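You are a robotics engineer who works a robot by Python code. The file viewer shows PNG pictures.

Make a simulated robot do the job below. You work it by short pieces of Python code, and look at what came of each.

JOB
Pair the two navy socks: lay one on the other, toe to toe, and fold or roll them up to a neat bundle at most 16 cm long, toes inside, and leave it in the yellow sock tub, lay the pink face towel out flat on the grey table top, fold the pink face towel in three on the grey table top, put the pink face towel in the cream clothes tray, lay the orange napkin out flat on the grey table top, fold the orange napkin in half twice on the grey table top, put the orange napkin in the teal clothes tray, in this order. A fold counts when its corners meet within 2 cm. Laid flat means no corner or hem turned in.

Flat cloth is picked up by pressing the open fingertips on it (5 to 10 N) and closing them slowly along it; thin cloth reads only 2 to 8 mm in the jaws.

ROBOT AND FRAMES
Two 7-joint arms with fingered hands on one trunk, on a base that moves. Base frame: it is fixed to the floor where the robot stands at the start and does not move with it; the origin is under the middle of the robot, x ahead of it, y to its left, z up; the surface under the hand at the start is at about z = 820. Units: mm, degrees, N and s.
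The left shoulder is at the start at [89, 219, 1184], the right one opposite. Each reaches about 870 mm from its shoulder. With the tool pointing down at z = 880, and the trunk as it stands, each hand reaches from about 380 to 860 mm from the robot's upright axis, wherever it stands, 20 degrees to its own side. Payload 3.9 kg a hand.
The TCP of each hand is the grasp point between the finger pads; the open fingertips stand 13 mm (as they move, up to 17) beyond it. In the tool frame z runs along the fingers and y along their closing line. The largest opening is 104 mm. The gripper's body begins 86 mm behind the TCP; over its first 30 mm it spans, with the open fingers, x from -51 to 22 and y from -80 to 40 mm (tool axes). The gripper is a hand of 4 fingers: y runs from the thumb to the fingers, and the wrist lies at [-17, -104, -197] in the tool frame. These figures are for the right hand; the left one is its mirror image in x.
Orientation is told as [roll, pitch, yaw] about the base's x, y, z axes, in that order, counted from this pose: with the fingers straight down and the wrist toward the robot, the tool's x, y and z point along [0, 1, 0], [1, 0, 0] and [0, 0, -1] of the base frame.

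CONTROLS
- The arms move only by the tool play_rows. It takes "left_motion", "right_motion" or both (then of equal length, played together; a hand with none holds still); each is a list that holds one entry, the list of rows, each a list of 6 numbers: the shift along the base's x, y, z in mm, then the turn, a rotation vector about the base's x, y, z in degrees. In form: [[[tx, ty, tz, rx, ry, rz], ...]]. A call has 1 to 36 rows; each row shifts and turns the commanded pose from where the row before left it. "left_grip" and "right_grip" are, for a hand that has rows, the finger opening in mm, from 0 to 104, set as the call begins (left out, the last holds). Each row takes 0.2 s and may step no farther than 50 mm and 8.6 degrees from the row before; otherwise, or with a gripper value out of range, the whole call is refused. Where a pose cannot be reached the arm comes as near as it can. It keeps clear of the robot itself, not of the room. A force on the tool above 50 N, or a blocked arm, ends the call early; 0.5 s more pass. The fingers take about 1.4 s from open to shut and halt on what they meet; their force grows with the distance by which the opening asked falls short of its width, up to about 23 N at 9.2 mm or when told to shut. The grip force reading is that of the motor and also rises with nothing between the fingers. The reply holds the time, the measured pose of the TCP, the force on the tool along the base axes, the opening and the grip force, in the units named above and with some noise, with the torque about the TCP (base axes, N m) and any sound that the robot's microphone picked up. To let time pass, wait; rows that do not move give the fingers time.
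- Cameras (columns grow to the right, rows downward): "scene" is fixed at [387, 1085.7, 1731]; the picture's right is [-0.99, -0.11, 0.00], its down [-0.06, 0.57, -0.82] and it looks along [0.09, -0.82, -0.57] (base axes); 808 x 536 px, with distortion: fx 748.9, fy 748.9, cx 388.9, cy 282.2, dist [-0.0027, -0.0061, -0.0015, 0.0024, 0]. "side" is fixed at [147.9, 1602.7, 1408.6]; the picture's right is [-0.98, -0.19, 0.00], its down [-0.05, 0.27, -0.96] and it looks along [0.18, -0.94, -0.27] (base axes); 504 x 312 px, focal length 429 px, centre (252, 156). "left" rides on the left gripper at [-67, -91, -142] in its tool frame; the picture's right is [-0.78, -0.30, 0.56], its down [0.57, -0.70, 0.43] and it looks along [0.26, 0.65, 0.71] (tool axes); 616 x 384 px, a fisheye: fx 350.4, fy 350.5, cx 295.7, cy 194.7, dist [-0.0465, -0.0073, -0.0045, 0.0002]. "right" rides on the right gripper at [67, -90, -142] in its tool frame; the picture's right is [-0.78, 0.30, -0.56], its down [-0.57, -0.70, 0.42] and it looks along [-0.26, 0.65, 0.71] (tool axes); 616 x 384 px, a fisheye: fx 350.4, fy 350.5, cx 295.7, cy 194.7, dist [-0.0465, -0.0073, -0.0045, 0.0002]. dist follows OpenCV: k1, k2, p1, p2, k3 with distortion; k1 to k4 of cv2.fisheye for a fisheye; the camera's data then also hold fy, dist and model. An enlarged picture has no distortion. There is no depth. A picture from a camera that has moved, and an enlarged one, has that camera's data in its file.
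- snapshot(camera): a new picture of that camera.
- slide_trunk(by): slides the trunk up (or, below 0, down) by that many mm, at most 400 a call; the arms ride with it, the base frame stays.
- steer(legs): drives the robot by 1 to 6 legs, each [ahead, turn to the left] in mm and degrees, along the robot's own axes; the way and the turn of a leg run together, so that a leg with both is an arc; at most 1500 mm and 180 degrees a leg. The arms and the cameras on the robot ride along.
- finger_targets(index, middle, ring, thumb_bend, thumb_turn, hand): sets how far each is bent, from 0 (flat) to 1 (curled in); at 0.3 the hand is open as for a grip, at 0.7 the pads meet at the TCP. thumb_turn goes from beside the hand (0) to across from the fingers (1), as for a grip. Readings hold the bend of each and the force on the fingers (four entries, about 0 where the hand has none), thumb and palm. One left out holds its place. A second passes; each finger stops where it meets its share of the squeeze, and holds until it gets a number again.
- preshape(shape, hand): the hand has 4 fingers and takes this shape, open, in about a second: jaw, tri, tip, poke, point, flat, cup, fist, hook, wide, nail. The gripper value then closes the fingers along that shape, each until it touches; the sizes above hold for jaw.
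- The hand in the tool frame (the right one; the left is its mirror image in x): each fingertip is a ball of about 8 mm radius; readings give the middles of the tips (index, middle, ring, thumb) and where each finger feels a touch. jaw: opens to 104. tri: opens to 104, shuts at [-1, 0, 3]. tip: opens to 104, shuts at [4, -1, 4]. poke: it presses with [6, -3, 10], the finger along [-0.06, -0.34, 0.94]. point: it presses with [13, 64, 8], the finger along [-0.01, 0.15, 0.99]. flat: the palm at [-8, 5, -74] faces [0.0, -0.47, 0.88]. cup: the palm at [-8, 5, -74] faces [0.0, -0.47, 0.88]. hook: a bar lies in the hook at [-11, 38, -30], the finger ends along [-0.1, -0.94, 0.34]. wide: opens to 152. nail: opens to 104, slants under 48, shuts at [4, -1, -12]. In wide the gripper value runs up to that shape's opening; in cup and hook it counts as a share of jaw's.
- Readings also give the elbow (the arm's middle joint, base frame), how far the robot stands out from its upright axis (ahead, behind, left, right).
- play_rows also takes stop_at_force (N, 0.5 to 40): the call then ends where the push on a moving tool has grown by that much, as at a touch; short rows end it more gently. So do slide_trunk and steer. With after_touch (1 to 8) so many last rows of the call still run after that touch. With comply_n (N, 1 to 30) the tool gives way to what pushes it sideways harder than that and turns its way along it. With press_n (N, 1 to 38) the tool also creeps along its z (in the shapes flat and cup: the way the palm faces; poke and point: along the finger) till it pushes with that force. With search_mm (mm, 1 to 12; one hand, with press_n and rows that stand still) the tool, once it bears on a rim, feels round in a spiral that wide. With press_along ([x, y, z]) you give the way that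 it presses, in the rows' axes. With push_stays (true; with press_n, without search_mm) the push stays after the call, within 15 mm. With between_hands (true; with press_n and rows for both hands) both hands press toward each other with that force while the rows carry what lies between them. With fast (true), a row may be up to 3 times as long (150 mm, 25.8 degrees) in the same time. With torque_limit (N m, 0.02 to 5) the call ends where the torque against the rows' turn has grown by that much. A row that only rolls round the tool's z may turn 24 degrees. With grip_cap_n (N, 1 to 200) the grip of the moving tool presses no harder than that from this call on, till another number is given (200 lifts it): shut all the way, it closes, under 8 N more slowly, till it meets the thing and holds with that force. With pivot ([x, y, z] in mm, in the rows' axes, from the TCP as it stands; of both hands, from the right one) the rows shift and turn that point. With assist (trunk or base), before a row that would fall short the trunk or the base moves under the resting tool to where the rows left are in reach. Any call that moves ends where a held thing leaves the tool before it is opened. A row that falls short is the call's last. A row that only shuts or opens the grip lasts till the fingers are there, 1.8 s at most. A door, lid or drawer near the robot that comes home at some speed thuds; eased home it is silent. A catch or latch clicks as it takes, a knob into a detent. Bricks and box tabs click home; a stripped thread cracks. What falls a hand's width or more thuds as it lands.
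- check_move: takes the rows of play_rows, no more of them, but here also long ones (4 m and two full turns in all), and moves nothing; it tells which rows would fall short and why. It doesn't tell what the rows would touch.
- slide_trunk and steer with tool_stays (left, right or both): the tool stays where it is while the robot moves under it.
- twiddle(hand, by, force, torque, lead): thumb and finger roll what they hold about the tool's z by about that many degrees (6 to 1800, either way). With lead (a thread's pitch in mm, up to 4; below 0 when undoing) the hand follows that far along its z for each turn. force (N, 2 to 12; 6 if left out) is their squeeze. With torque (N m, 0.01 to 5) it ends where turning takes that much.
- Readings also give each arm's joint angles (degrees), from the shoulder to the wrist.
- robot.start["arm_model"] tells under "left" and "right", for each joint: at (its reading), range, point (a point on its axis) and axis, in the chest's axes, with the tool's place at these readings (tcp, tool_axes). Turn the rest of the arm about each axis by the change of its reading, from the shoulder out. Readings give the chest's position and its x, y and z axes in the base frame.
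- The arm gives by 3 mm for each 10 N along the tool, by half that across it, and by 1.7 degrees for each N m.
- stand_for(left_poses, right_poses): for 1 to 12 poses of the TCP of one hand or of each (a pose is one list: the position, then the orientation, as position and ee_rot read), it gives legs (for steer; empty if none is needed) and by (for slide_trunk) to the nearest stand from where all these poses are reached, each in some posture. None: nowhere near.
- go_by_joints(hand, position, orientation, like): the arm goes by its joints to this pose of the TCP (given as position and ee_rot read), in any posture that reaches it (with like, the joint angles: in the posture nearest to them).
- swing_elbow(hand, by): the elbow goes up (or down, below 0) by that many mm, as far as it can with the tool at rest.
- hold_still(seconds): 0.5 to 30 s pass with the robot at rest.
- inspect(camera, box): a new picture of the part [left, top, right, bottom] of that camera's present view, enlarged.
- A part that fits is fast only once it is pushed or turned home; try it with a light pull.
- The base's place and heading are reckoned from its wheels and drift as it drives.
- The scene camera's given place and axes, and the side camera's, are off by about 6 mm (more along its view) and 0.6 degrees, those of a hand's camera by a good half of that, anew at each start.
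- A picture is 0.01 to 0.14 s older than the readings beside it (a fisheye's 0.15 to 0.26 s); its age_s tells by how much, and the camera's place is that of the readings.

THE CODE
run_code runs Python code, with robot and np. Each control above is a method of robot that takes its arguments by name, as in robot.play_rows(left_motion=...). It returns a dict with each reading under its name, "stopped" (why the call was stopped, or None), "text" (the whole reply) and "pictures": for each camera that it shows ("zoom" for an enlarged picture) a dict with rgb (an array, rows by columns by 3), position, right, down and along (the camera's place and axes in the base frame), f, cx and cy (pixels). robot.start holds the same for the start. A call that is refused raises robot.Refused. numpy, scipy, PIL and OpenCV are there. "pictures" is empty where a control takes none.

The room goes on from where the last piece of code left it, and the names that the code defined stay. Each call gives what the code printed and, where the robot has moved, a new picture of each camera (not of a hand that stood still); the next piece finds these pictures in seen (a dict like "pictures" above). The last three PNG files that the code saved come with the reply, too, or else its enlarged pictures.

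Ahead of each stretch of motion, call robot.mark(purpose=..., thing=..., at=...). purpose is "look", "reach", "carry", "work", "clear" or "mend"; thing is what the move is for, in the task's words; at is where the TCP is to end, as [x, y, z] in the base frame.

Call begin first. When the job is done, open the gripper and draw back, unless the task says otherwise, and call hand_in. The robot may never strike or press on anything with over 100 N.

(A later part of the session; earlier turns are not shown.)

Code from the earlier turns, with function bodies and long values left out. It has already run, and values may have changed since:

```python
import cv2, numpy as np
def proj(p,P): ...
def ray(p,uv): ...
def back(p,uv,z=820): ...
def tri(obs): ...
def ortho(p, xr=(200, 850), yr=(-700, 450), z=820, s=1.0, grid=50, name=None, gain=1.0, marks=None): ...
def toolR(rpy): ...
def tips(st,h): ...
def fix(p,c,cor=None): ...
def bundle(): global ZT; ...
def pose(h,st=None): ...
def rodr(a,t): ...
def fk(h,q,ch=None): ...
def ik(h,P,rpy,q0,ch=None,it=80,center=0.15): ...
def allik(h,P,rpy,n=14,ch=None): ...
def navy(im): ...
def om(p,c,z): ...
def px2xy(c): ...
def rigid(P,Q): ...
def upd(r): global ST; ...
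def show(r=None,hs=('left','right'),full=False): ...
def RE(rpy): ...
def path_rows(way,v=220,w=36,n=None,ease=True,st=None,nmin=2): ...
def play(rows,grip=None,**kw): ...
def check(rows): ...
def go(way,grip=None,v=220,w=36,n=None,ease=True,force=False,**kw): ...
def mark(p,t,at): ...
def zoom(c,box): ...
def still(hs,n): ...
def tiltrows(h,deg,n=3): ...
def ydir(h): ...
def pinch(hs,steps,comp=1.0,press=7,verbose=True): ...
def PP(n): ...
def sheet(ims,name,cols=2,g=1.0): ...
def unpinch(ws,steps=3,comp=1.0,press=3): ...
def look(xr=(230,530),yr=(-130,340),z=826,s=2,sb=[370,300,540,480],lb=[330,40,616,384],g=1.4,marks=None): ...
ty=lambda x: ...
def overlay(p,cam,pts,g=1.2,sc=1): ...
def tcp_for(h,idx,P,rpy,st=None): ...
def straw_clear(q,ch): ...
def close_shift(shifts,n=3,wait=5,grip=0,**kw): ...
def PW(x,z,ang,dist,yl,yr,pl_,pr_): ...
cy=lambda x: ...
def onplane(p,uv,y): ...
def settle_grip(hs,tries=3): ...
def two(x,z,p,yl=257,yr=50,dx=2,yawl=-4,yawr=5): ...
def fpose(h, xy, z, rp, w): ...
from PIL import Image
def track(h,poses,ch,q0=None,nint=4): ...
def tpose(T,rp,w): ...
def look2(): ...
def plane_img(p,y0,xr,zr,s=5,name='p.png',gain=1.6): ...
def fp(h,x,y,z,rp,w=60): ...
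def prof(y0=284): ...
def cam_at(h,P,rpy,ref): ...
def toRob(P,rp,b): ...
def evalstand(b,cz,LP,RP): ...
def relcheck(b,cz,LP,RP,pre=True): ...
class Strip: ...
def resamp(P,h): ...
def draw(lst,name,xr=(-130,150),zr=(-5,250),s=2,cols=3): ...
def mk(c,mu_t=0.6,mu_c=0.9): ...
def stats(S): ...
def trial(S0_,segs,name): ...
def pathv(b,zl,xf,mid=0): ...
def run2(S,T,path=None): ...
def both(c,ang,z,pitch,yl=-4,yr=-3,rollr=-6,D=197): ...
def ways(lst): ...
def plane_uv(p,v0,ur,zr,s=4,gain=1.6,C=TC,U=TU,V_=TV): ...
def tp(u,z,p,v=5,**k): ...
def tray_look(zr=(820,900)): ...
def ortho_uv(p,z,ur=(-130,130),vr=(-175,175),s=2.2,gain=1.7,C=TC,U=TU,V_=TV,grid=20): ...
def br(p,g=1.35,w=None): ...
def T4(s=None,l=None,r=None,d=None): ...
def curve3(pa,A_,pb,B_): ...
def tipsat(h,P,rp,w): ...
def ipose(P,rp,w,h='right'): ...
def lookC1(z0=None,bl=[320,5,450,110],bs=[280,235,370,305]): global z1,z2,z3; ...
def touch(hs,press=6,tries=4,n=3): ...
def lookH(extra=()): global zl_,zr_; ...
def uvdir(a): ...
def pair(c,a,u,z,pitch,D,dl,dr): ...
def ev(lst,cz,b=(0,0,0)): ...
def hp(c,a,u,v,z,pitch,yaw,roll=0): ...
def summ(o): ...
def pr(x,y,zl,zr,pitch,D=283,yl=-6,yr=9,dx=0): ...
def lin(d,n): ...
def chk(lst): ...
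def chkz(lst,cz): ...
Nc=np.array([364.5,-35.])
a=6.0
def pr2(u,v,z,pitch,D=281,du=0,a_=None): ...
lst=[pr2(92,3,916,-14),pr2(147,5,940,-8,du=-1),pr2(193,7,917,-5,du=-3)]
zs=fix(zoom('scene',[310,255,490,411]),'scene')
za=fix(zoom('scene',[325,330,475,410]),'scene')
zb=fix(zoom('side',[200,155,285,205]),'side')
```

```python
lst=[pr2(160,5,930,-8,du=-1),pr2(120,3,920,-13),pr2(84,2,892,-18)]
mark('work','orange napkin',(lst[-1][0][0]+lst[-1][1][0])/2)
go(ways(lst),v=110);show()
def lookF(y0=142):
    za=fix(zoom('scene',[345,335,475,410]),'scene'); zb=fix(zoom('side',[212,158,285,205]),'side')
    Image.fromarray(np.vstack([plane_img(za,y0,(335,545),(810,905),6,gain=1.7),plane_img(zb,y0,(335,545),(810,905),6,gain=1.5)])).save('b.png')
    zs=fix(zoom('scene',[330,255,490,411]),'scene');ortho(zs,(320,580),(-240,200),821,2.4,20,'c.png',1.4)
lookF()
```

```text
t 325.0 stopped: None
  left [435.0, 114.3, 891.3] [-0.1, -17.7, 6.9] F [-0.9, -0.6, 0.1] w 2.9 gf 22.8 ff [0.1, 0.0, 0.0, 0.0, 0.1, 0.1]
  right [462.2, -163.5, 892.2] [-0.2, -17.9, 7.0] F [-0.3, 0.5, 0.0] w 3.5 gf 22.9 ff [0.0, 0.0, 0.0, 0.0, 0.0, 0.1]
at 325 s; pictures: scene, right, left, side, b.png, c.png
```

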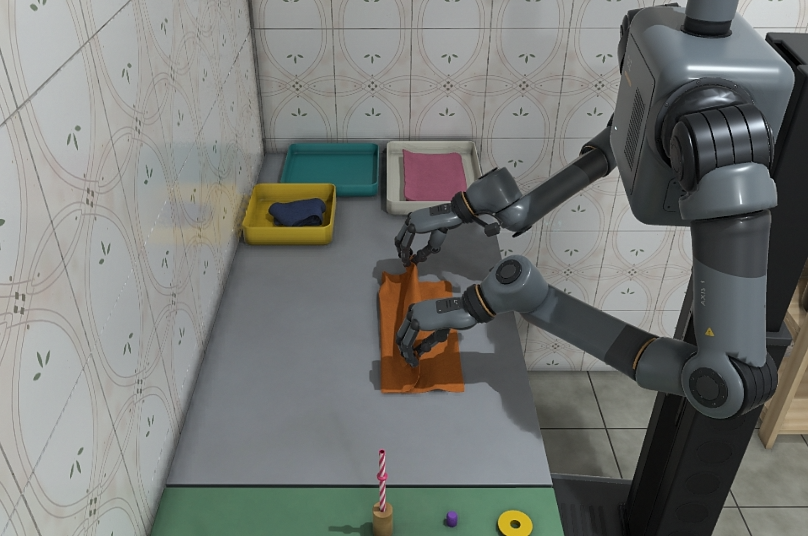

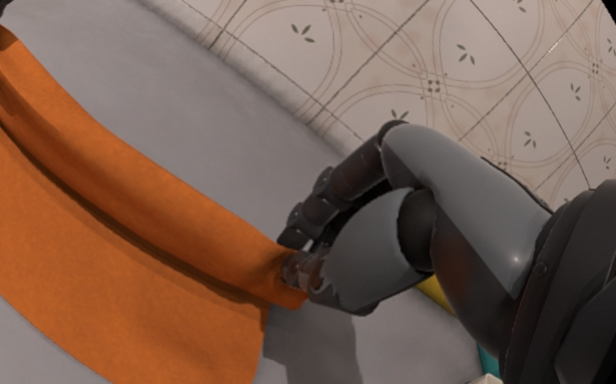

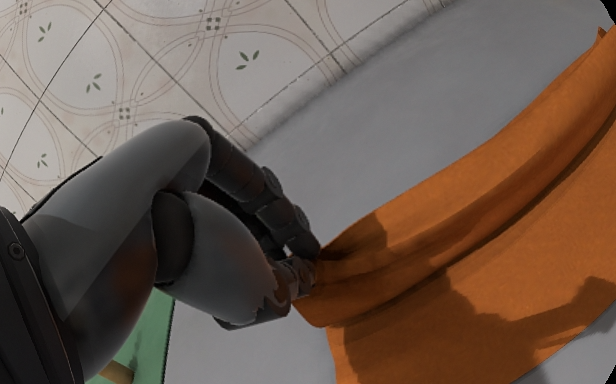

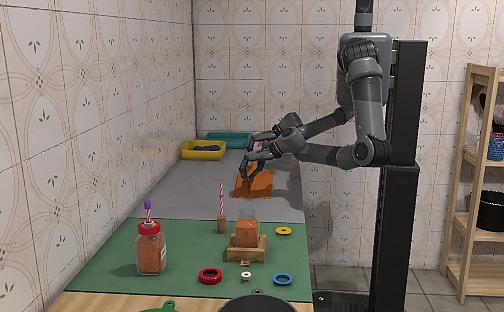

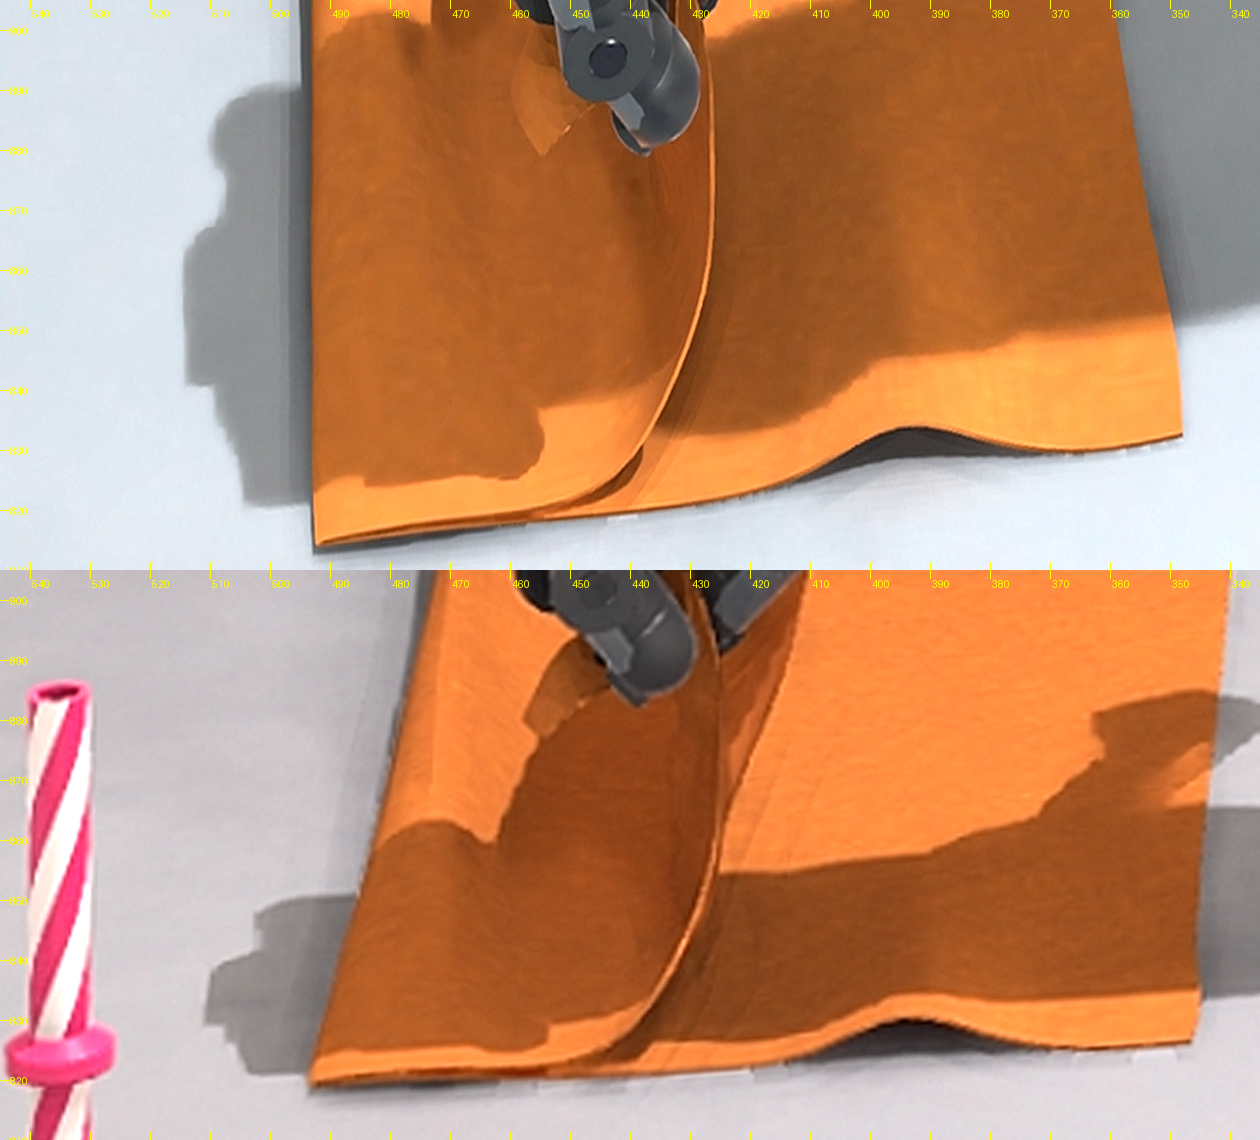

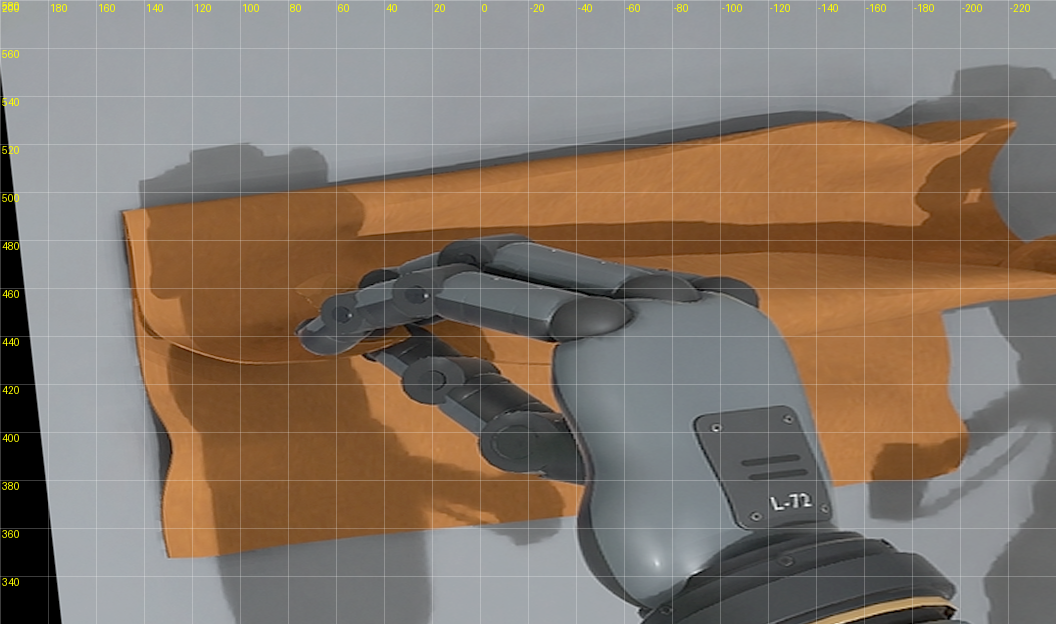

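```python
za=fix(zoom('scene',[372,232,442,297]),'scene')
Image.fromarray(plane_img(za,-180,(420,545),(812,925),8,gain=1.7)).save('a.png')
zl=fix(zoom('left',[540,0,616,76]),'left');Image.fromarray(br(zl,1.6,700)).save('b.png')
zr=fix(zoom('right',[130,170,360,345]),'right');Image.fromarray(br(zr,1.5,1000)).save('c.png')
```

```text
at 325 s; pictures: a.png, b.png, c.png
```

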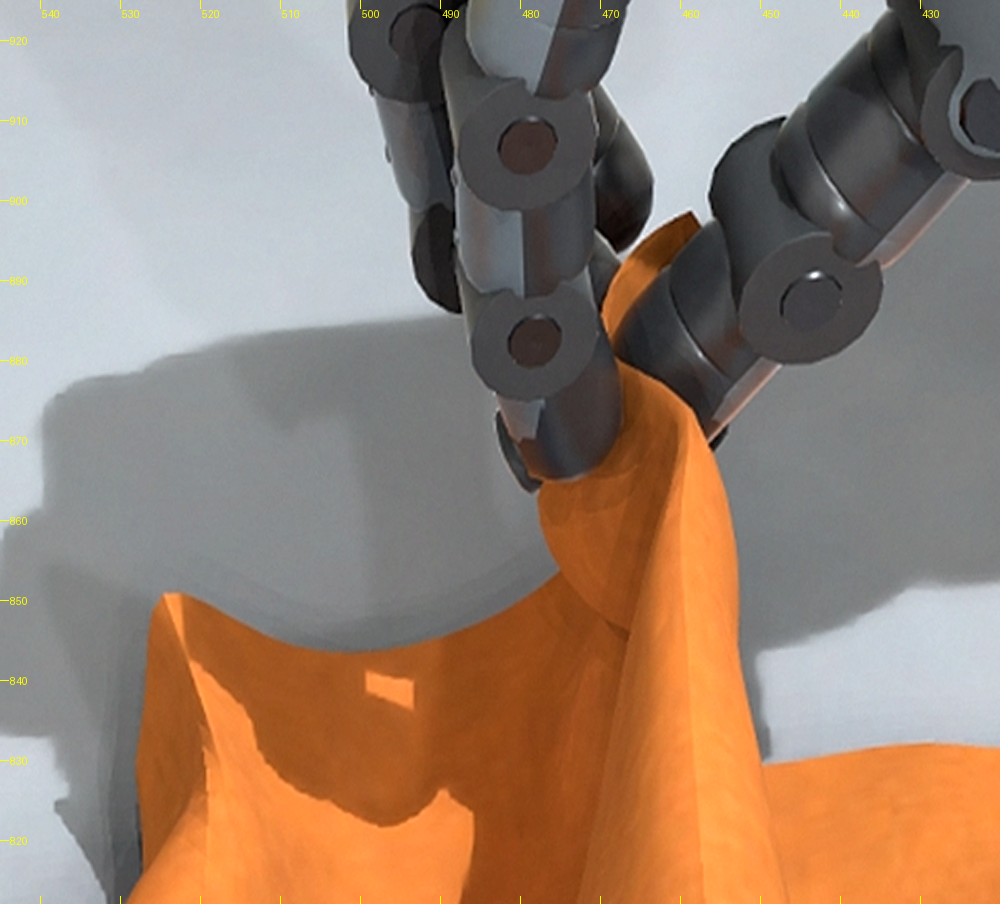

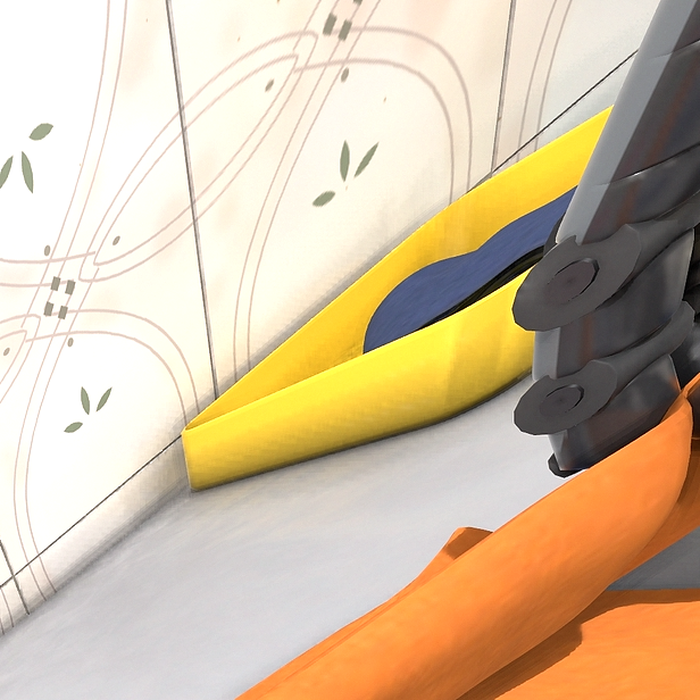

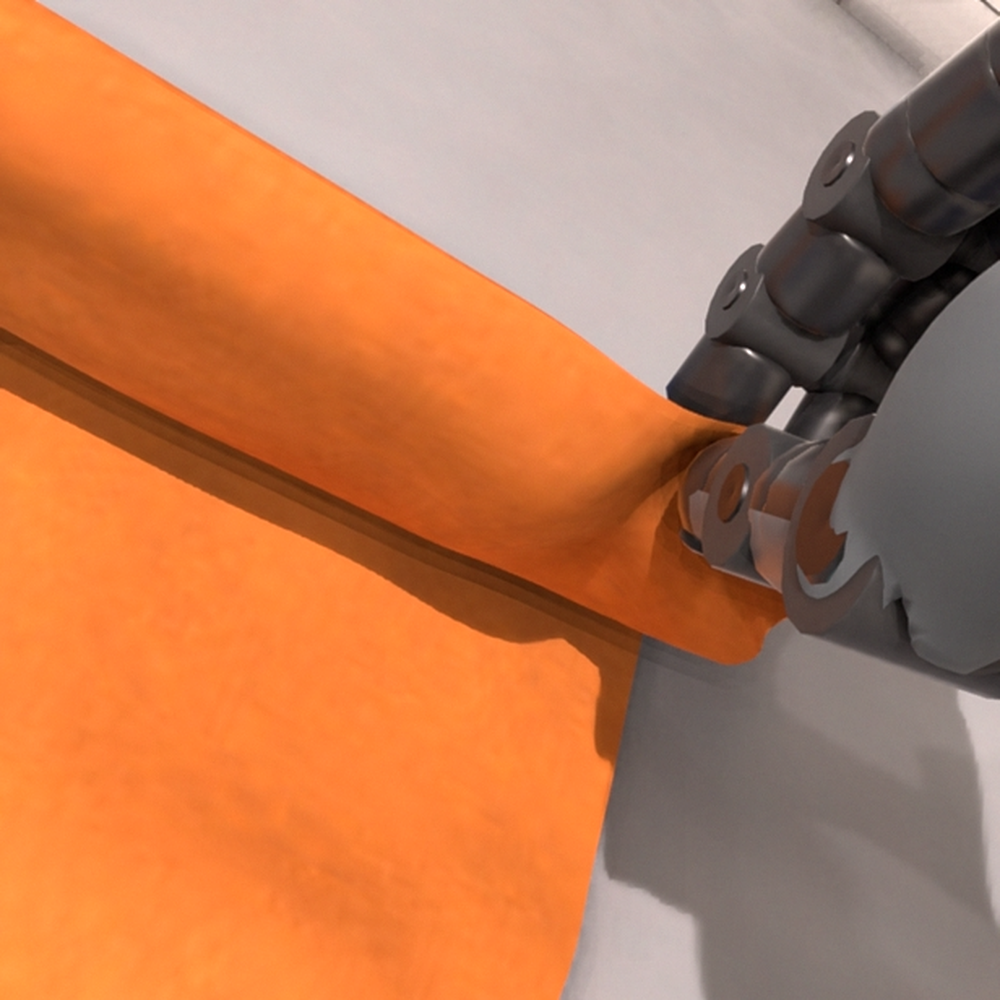

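```python
zr=fix(zoom('right',[240,230,350,340]),'right');Image.fromarray(br(zr,1.6,1000)).save('c.png')
print(zr['rgb'].shape)
k=zr['rgb'].shape[1]/1000
for P in ([462,-163.5,892],[462,-188,892],[462,-188,905],[450,-190,870],[455,-190,860],[475,-188,853],[500,-186,843],[523,-184,851],[440,-193,821],[470,-190,821]):
    print(P,(proj(zr,np.array(P,float))/k).round(0))
zd=fix(zoom('side',[232,140,282,180]),'side')
Image.fromarray(plane_img(zd,-188,(420,545),(812,925),7,gain=1.5)).save('a.png')
```

```text
(616, 616, 3)
[462, -163.5, 892] [548. 307.]
[462, -188, 892] [830. 533.]
[462, -188, 905] [969. 433.]
[450, -190, 870] [606. 843.]
[455, -190, 860] [526. 848.]
[475, -188, 853] [502. 663.]
[500, -186, 843] [472. 486.]
[523, -184, 851] [565. 254.]
[440, -193, 821] [ 172. 1281.]
[470, -190, 821] [259. 911.]
at 325 s; pictures: c.png, a.png
```

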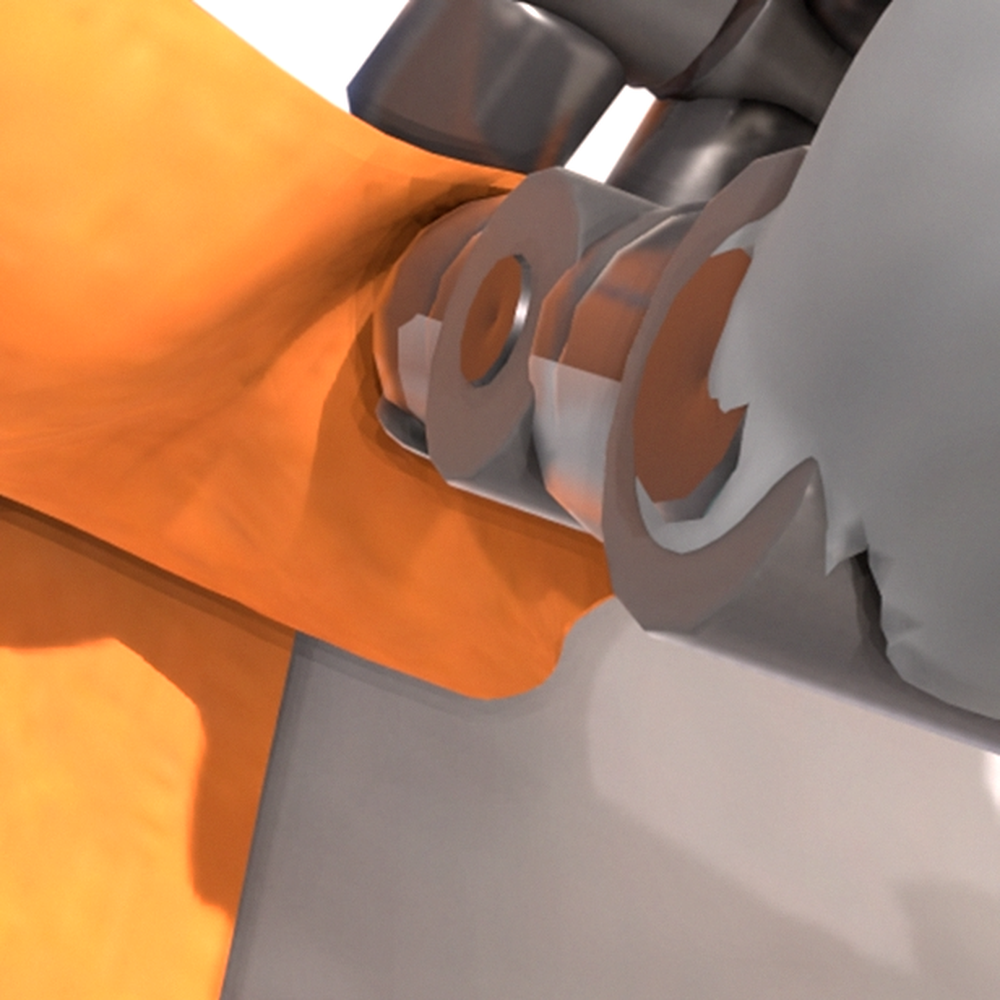

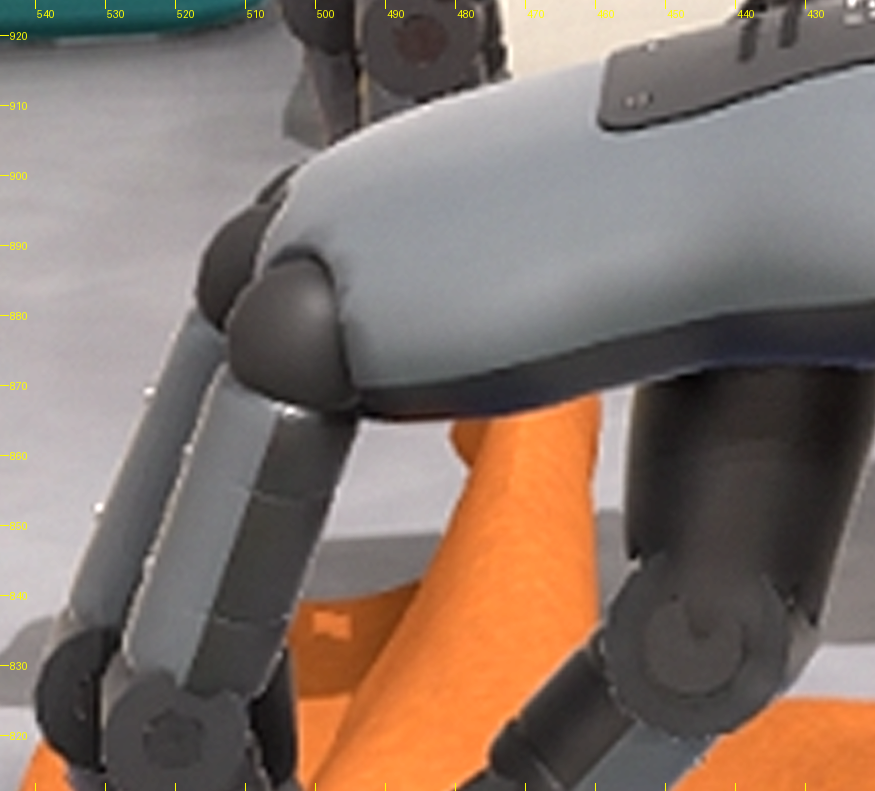

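```python
def pr3(u,v,z,pitch,dzr=0,D=281,du=0,dur=0):
    L,R=pr2(u,v,z,pitch,D,du);return L,(R[0]+np.r_[uvdir(a)[0]*dur,dzr],R[1])
lst=[pr3(112,3,926,-14,4),pr3(152,5,939,-8,6,du=-1),pr3(197,7,914,-5,8,du=-3)]
mark('mend','orange napkin',(lst[-1][0][0]+lst[-1][1][0])/2)
go(ways(lst),v=130);show()
upd(robot.hold_still(seconds=0.6))
za=fix(zoom('scene',[325,330,475,410]),'scene'); zb=fix(zoom('side',[200,155,285,205]),'side')
Image.fromarray(np.vstack([plane_img(za,145,(335,585),(810,930),5,gain=1.7),plane_img(zb,145,(335,585),(810,930),5,gain=1.5)])).save('b.png')
zr=fix(zoom('right',[100,150,350,384]),'right');Image.fromarray(br(zr,1.5,800)).save('c.png')
za=fix(zoom('scene',[330,215,420,300]),'scene');Image.fromarray(br(za,1.6,800)).save('a.png')
```

```text
t 327.5 stopped: None
  left [542.4, 131.6, 913.3] [-0.1, -5.1, 6.9] F [-0.3, -0.1, 0.0] w 2.9 gf 22.5 ff [0.1, 0.0, 0.0, 0.0, 0.0, 0.1]
  right [575.5, -147.3, 922.3] [0.0, -5.1, 7.1] F [-0.4, 1.8, -0.1] w 3.5 gf 22.9 ff [0.1, 0.1, 0.1, 0.0, 0.0, 0.1]
at 331 s; pictures: scene, right, left, side, b.png, c.png, a.png
```

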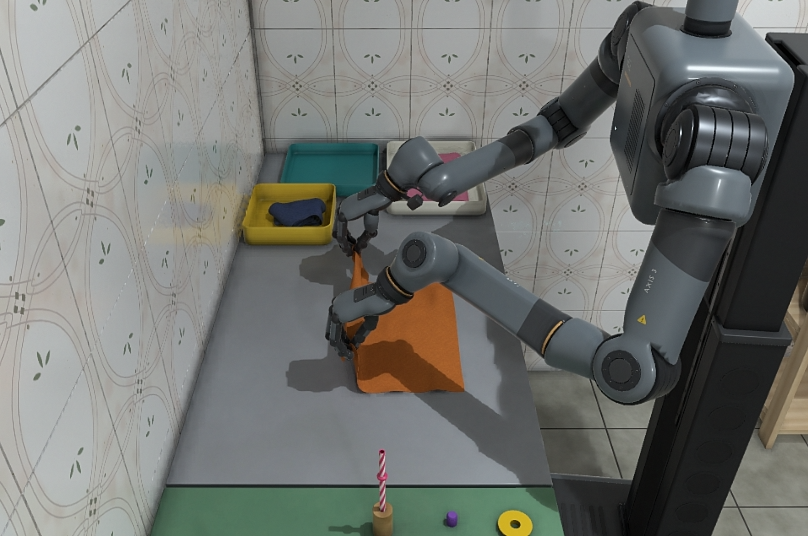

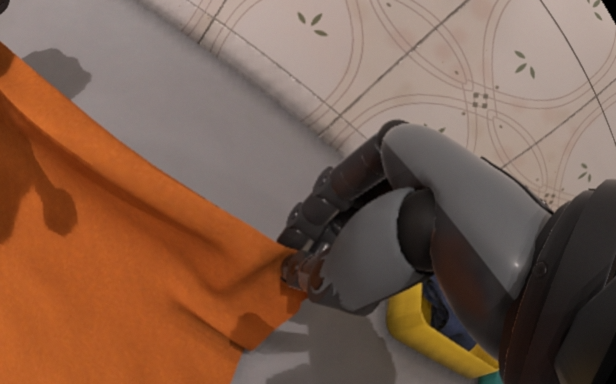

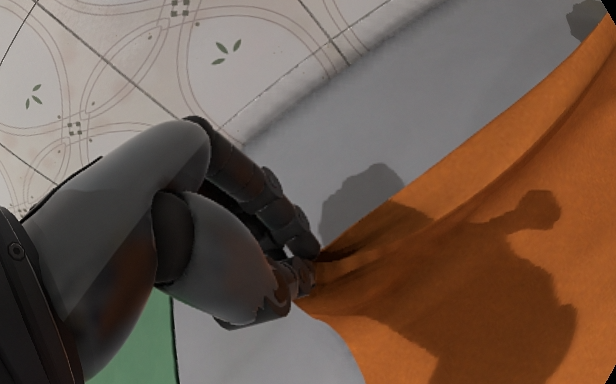

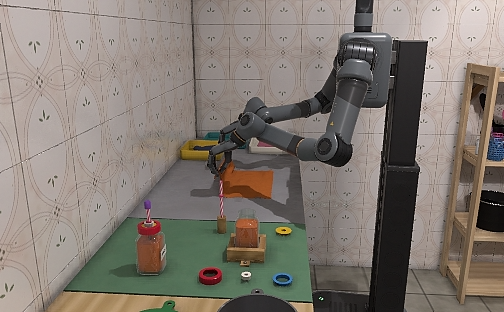

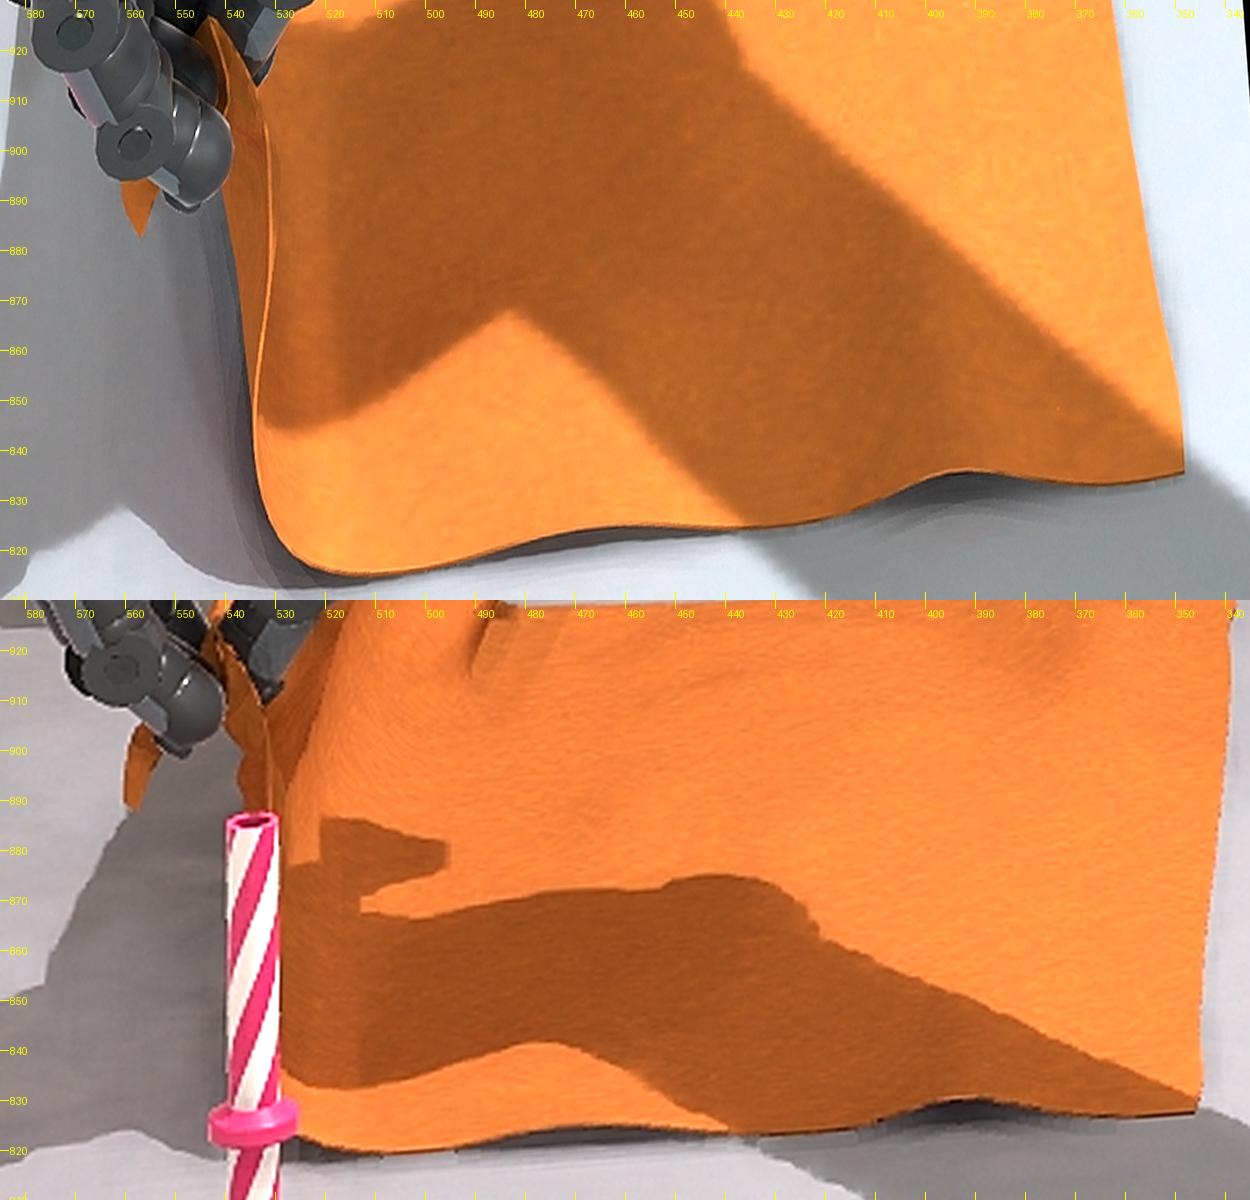

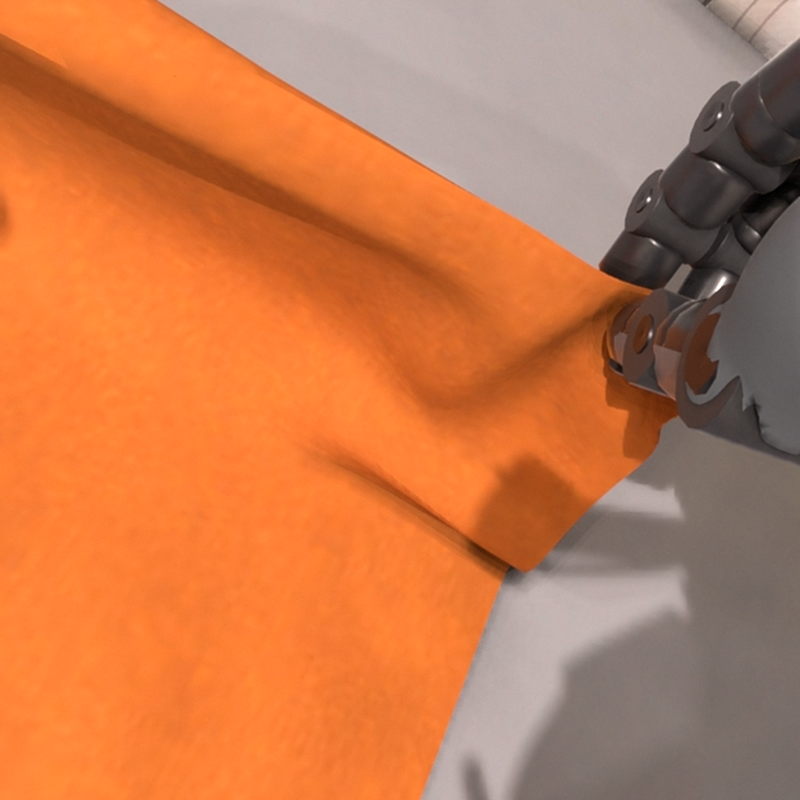

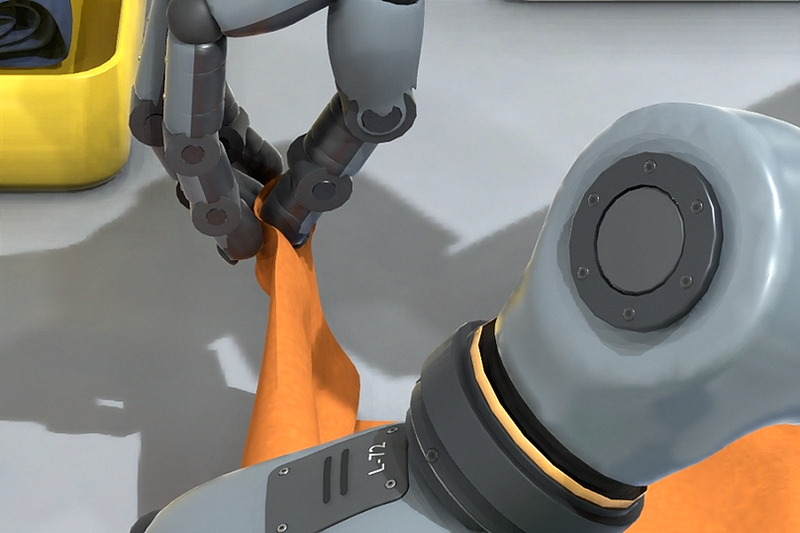

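```python
lst=[pr3(222,7,890,-4,2,du=-3)]
mark('mend','orange napkin',(lst[-1][0][0]+lst[-1][1][0])/2)
go(ways(lst),v=110);show()
zr=fix(zoom('right',[100,150,350,384]),'right');Image.fromarray(br(zr,1.5,800)).save('c.png')
za=fix(zoom('scene',[310,225,400,310]),'scene');Image.fromarray(br(za,1.6,800)).save('a.png')
```

```text
t 332.0 stopped: None
  left [566.9, 134.5, 891.1] [-0.1, -4.2, 6.9] F [0.0, 0.0, -0.7] w 2.9 gf 22.9 ff [0.1, 0.0, 0.0, 0.1, 0.0, 0.0]
  right [603.3, -144.8, 891.4] [0.1, -4.0, 7.1] F [0.5, -0.7, -0.4] w 3.5 gf 22.9 ff [0.0, 0.0, 0.0, 0.1, 0.1, 0.0]
at 332 s; pictures: scene, right, left, side, c.png, a.png
```

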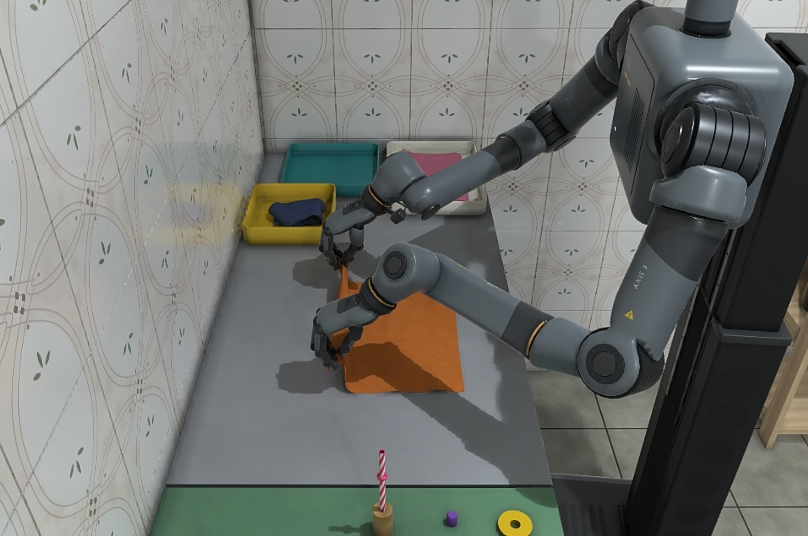

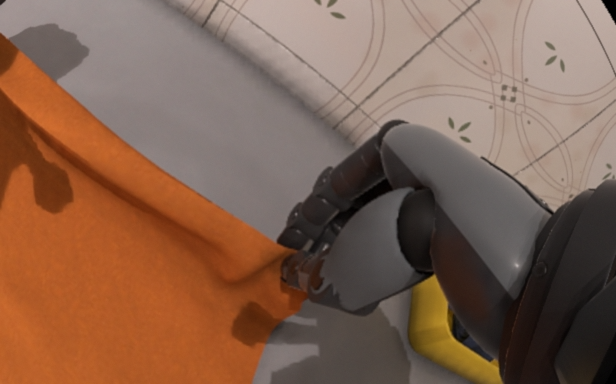

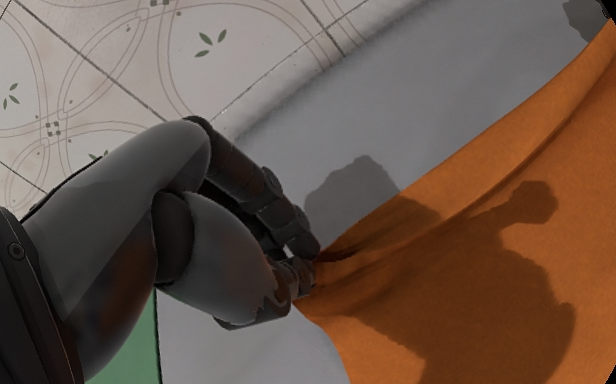

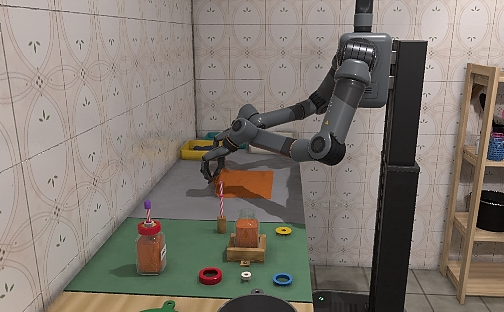

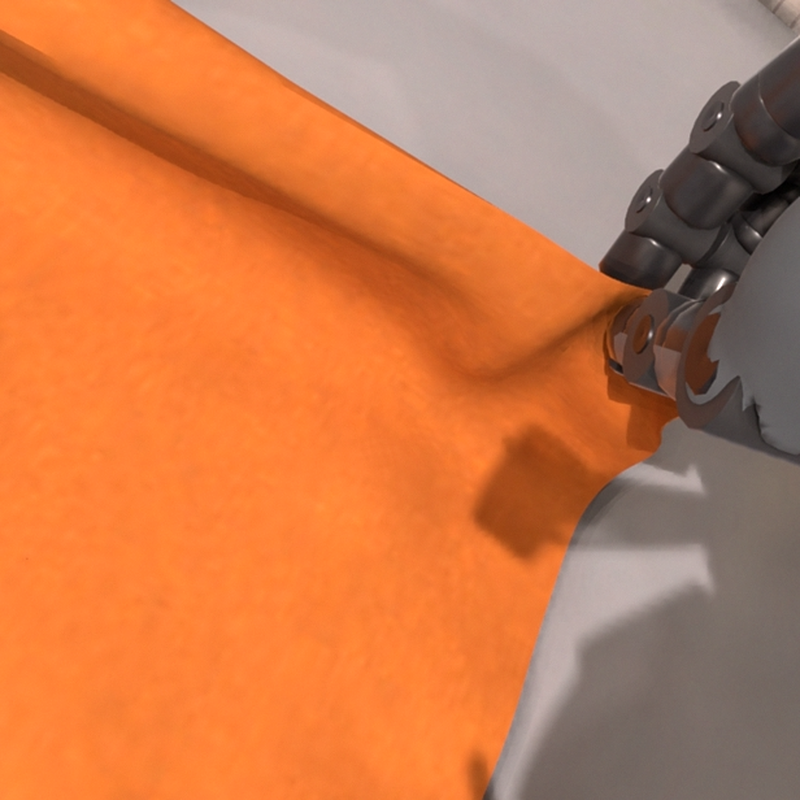

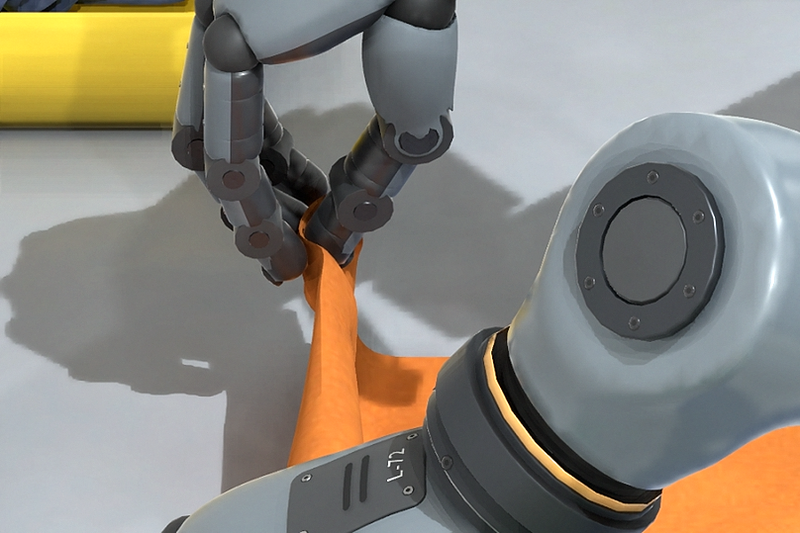

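```python
lst=[pr3(196,6,908,-6,2,du=-2),pr3(165,5,917,-8,2,du=-1),pr3(135,3.5,896,-12,2),pr3(106,2.5,867,-16,2),pr3(86,2,849,-19,1)]
mark('work','orange napkin',(lst[-1][0][0]+lst[-1][1][0])/2)
go(ways(lst),v=100);show()
lookF();lookH()
```

```text
t 334.7 stopped: None
  left [434.8, 116.2, 848.6] [0.1, -19.0, 7.0] F [-0.1, -0.4, -0.3] w 2.9 gf 23.3 ff [0.0, 0.1, 0.0, 0.1, 0.0, 0.1]
  right [465.4, -162.2, 847.6] [0.0, -18.8, 6.6] F [-0.4, 0.6, 0.6] w 3.5 gf 23.6 ff [0.0, 0.0, 0.1, 0.1, 0.0, 0.1]
at 336 s; pictures: scene, right, left, side, b.png, c.png, a.png
```

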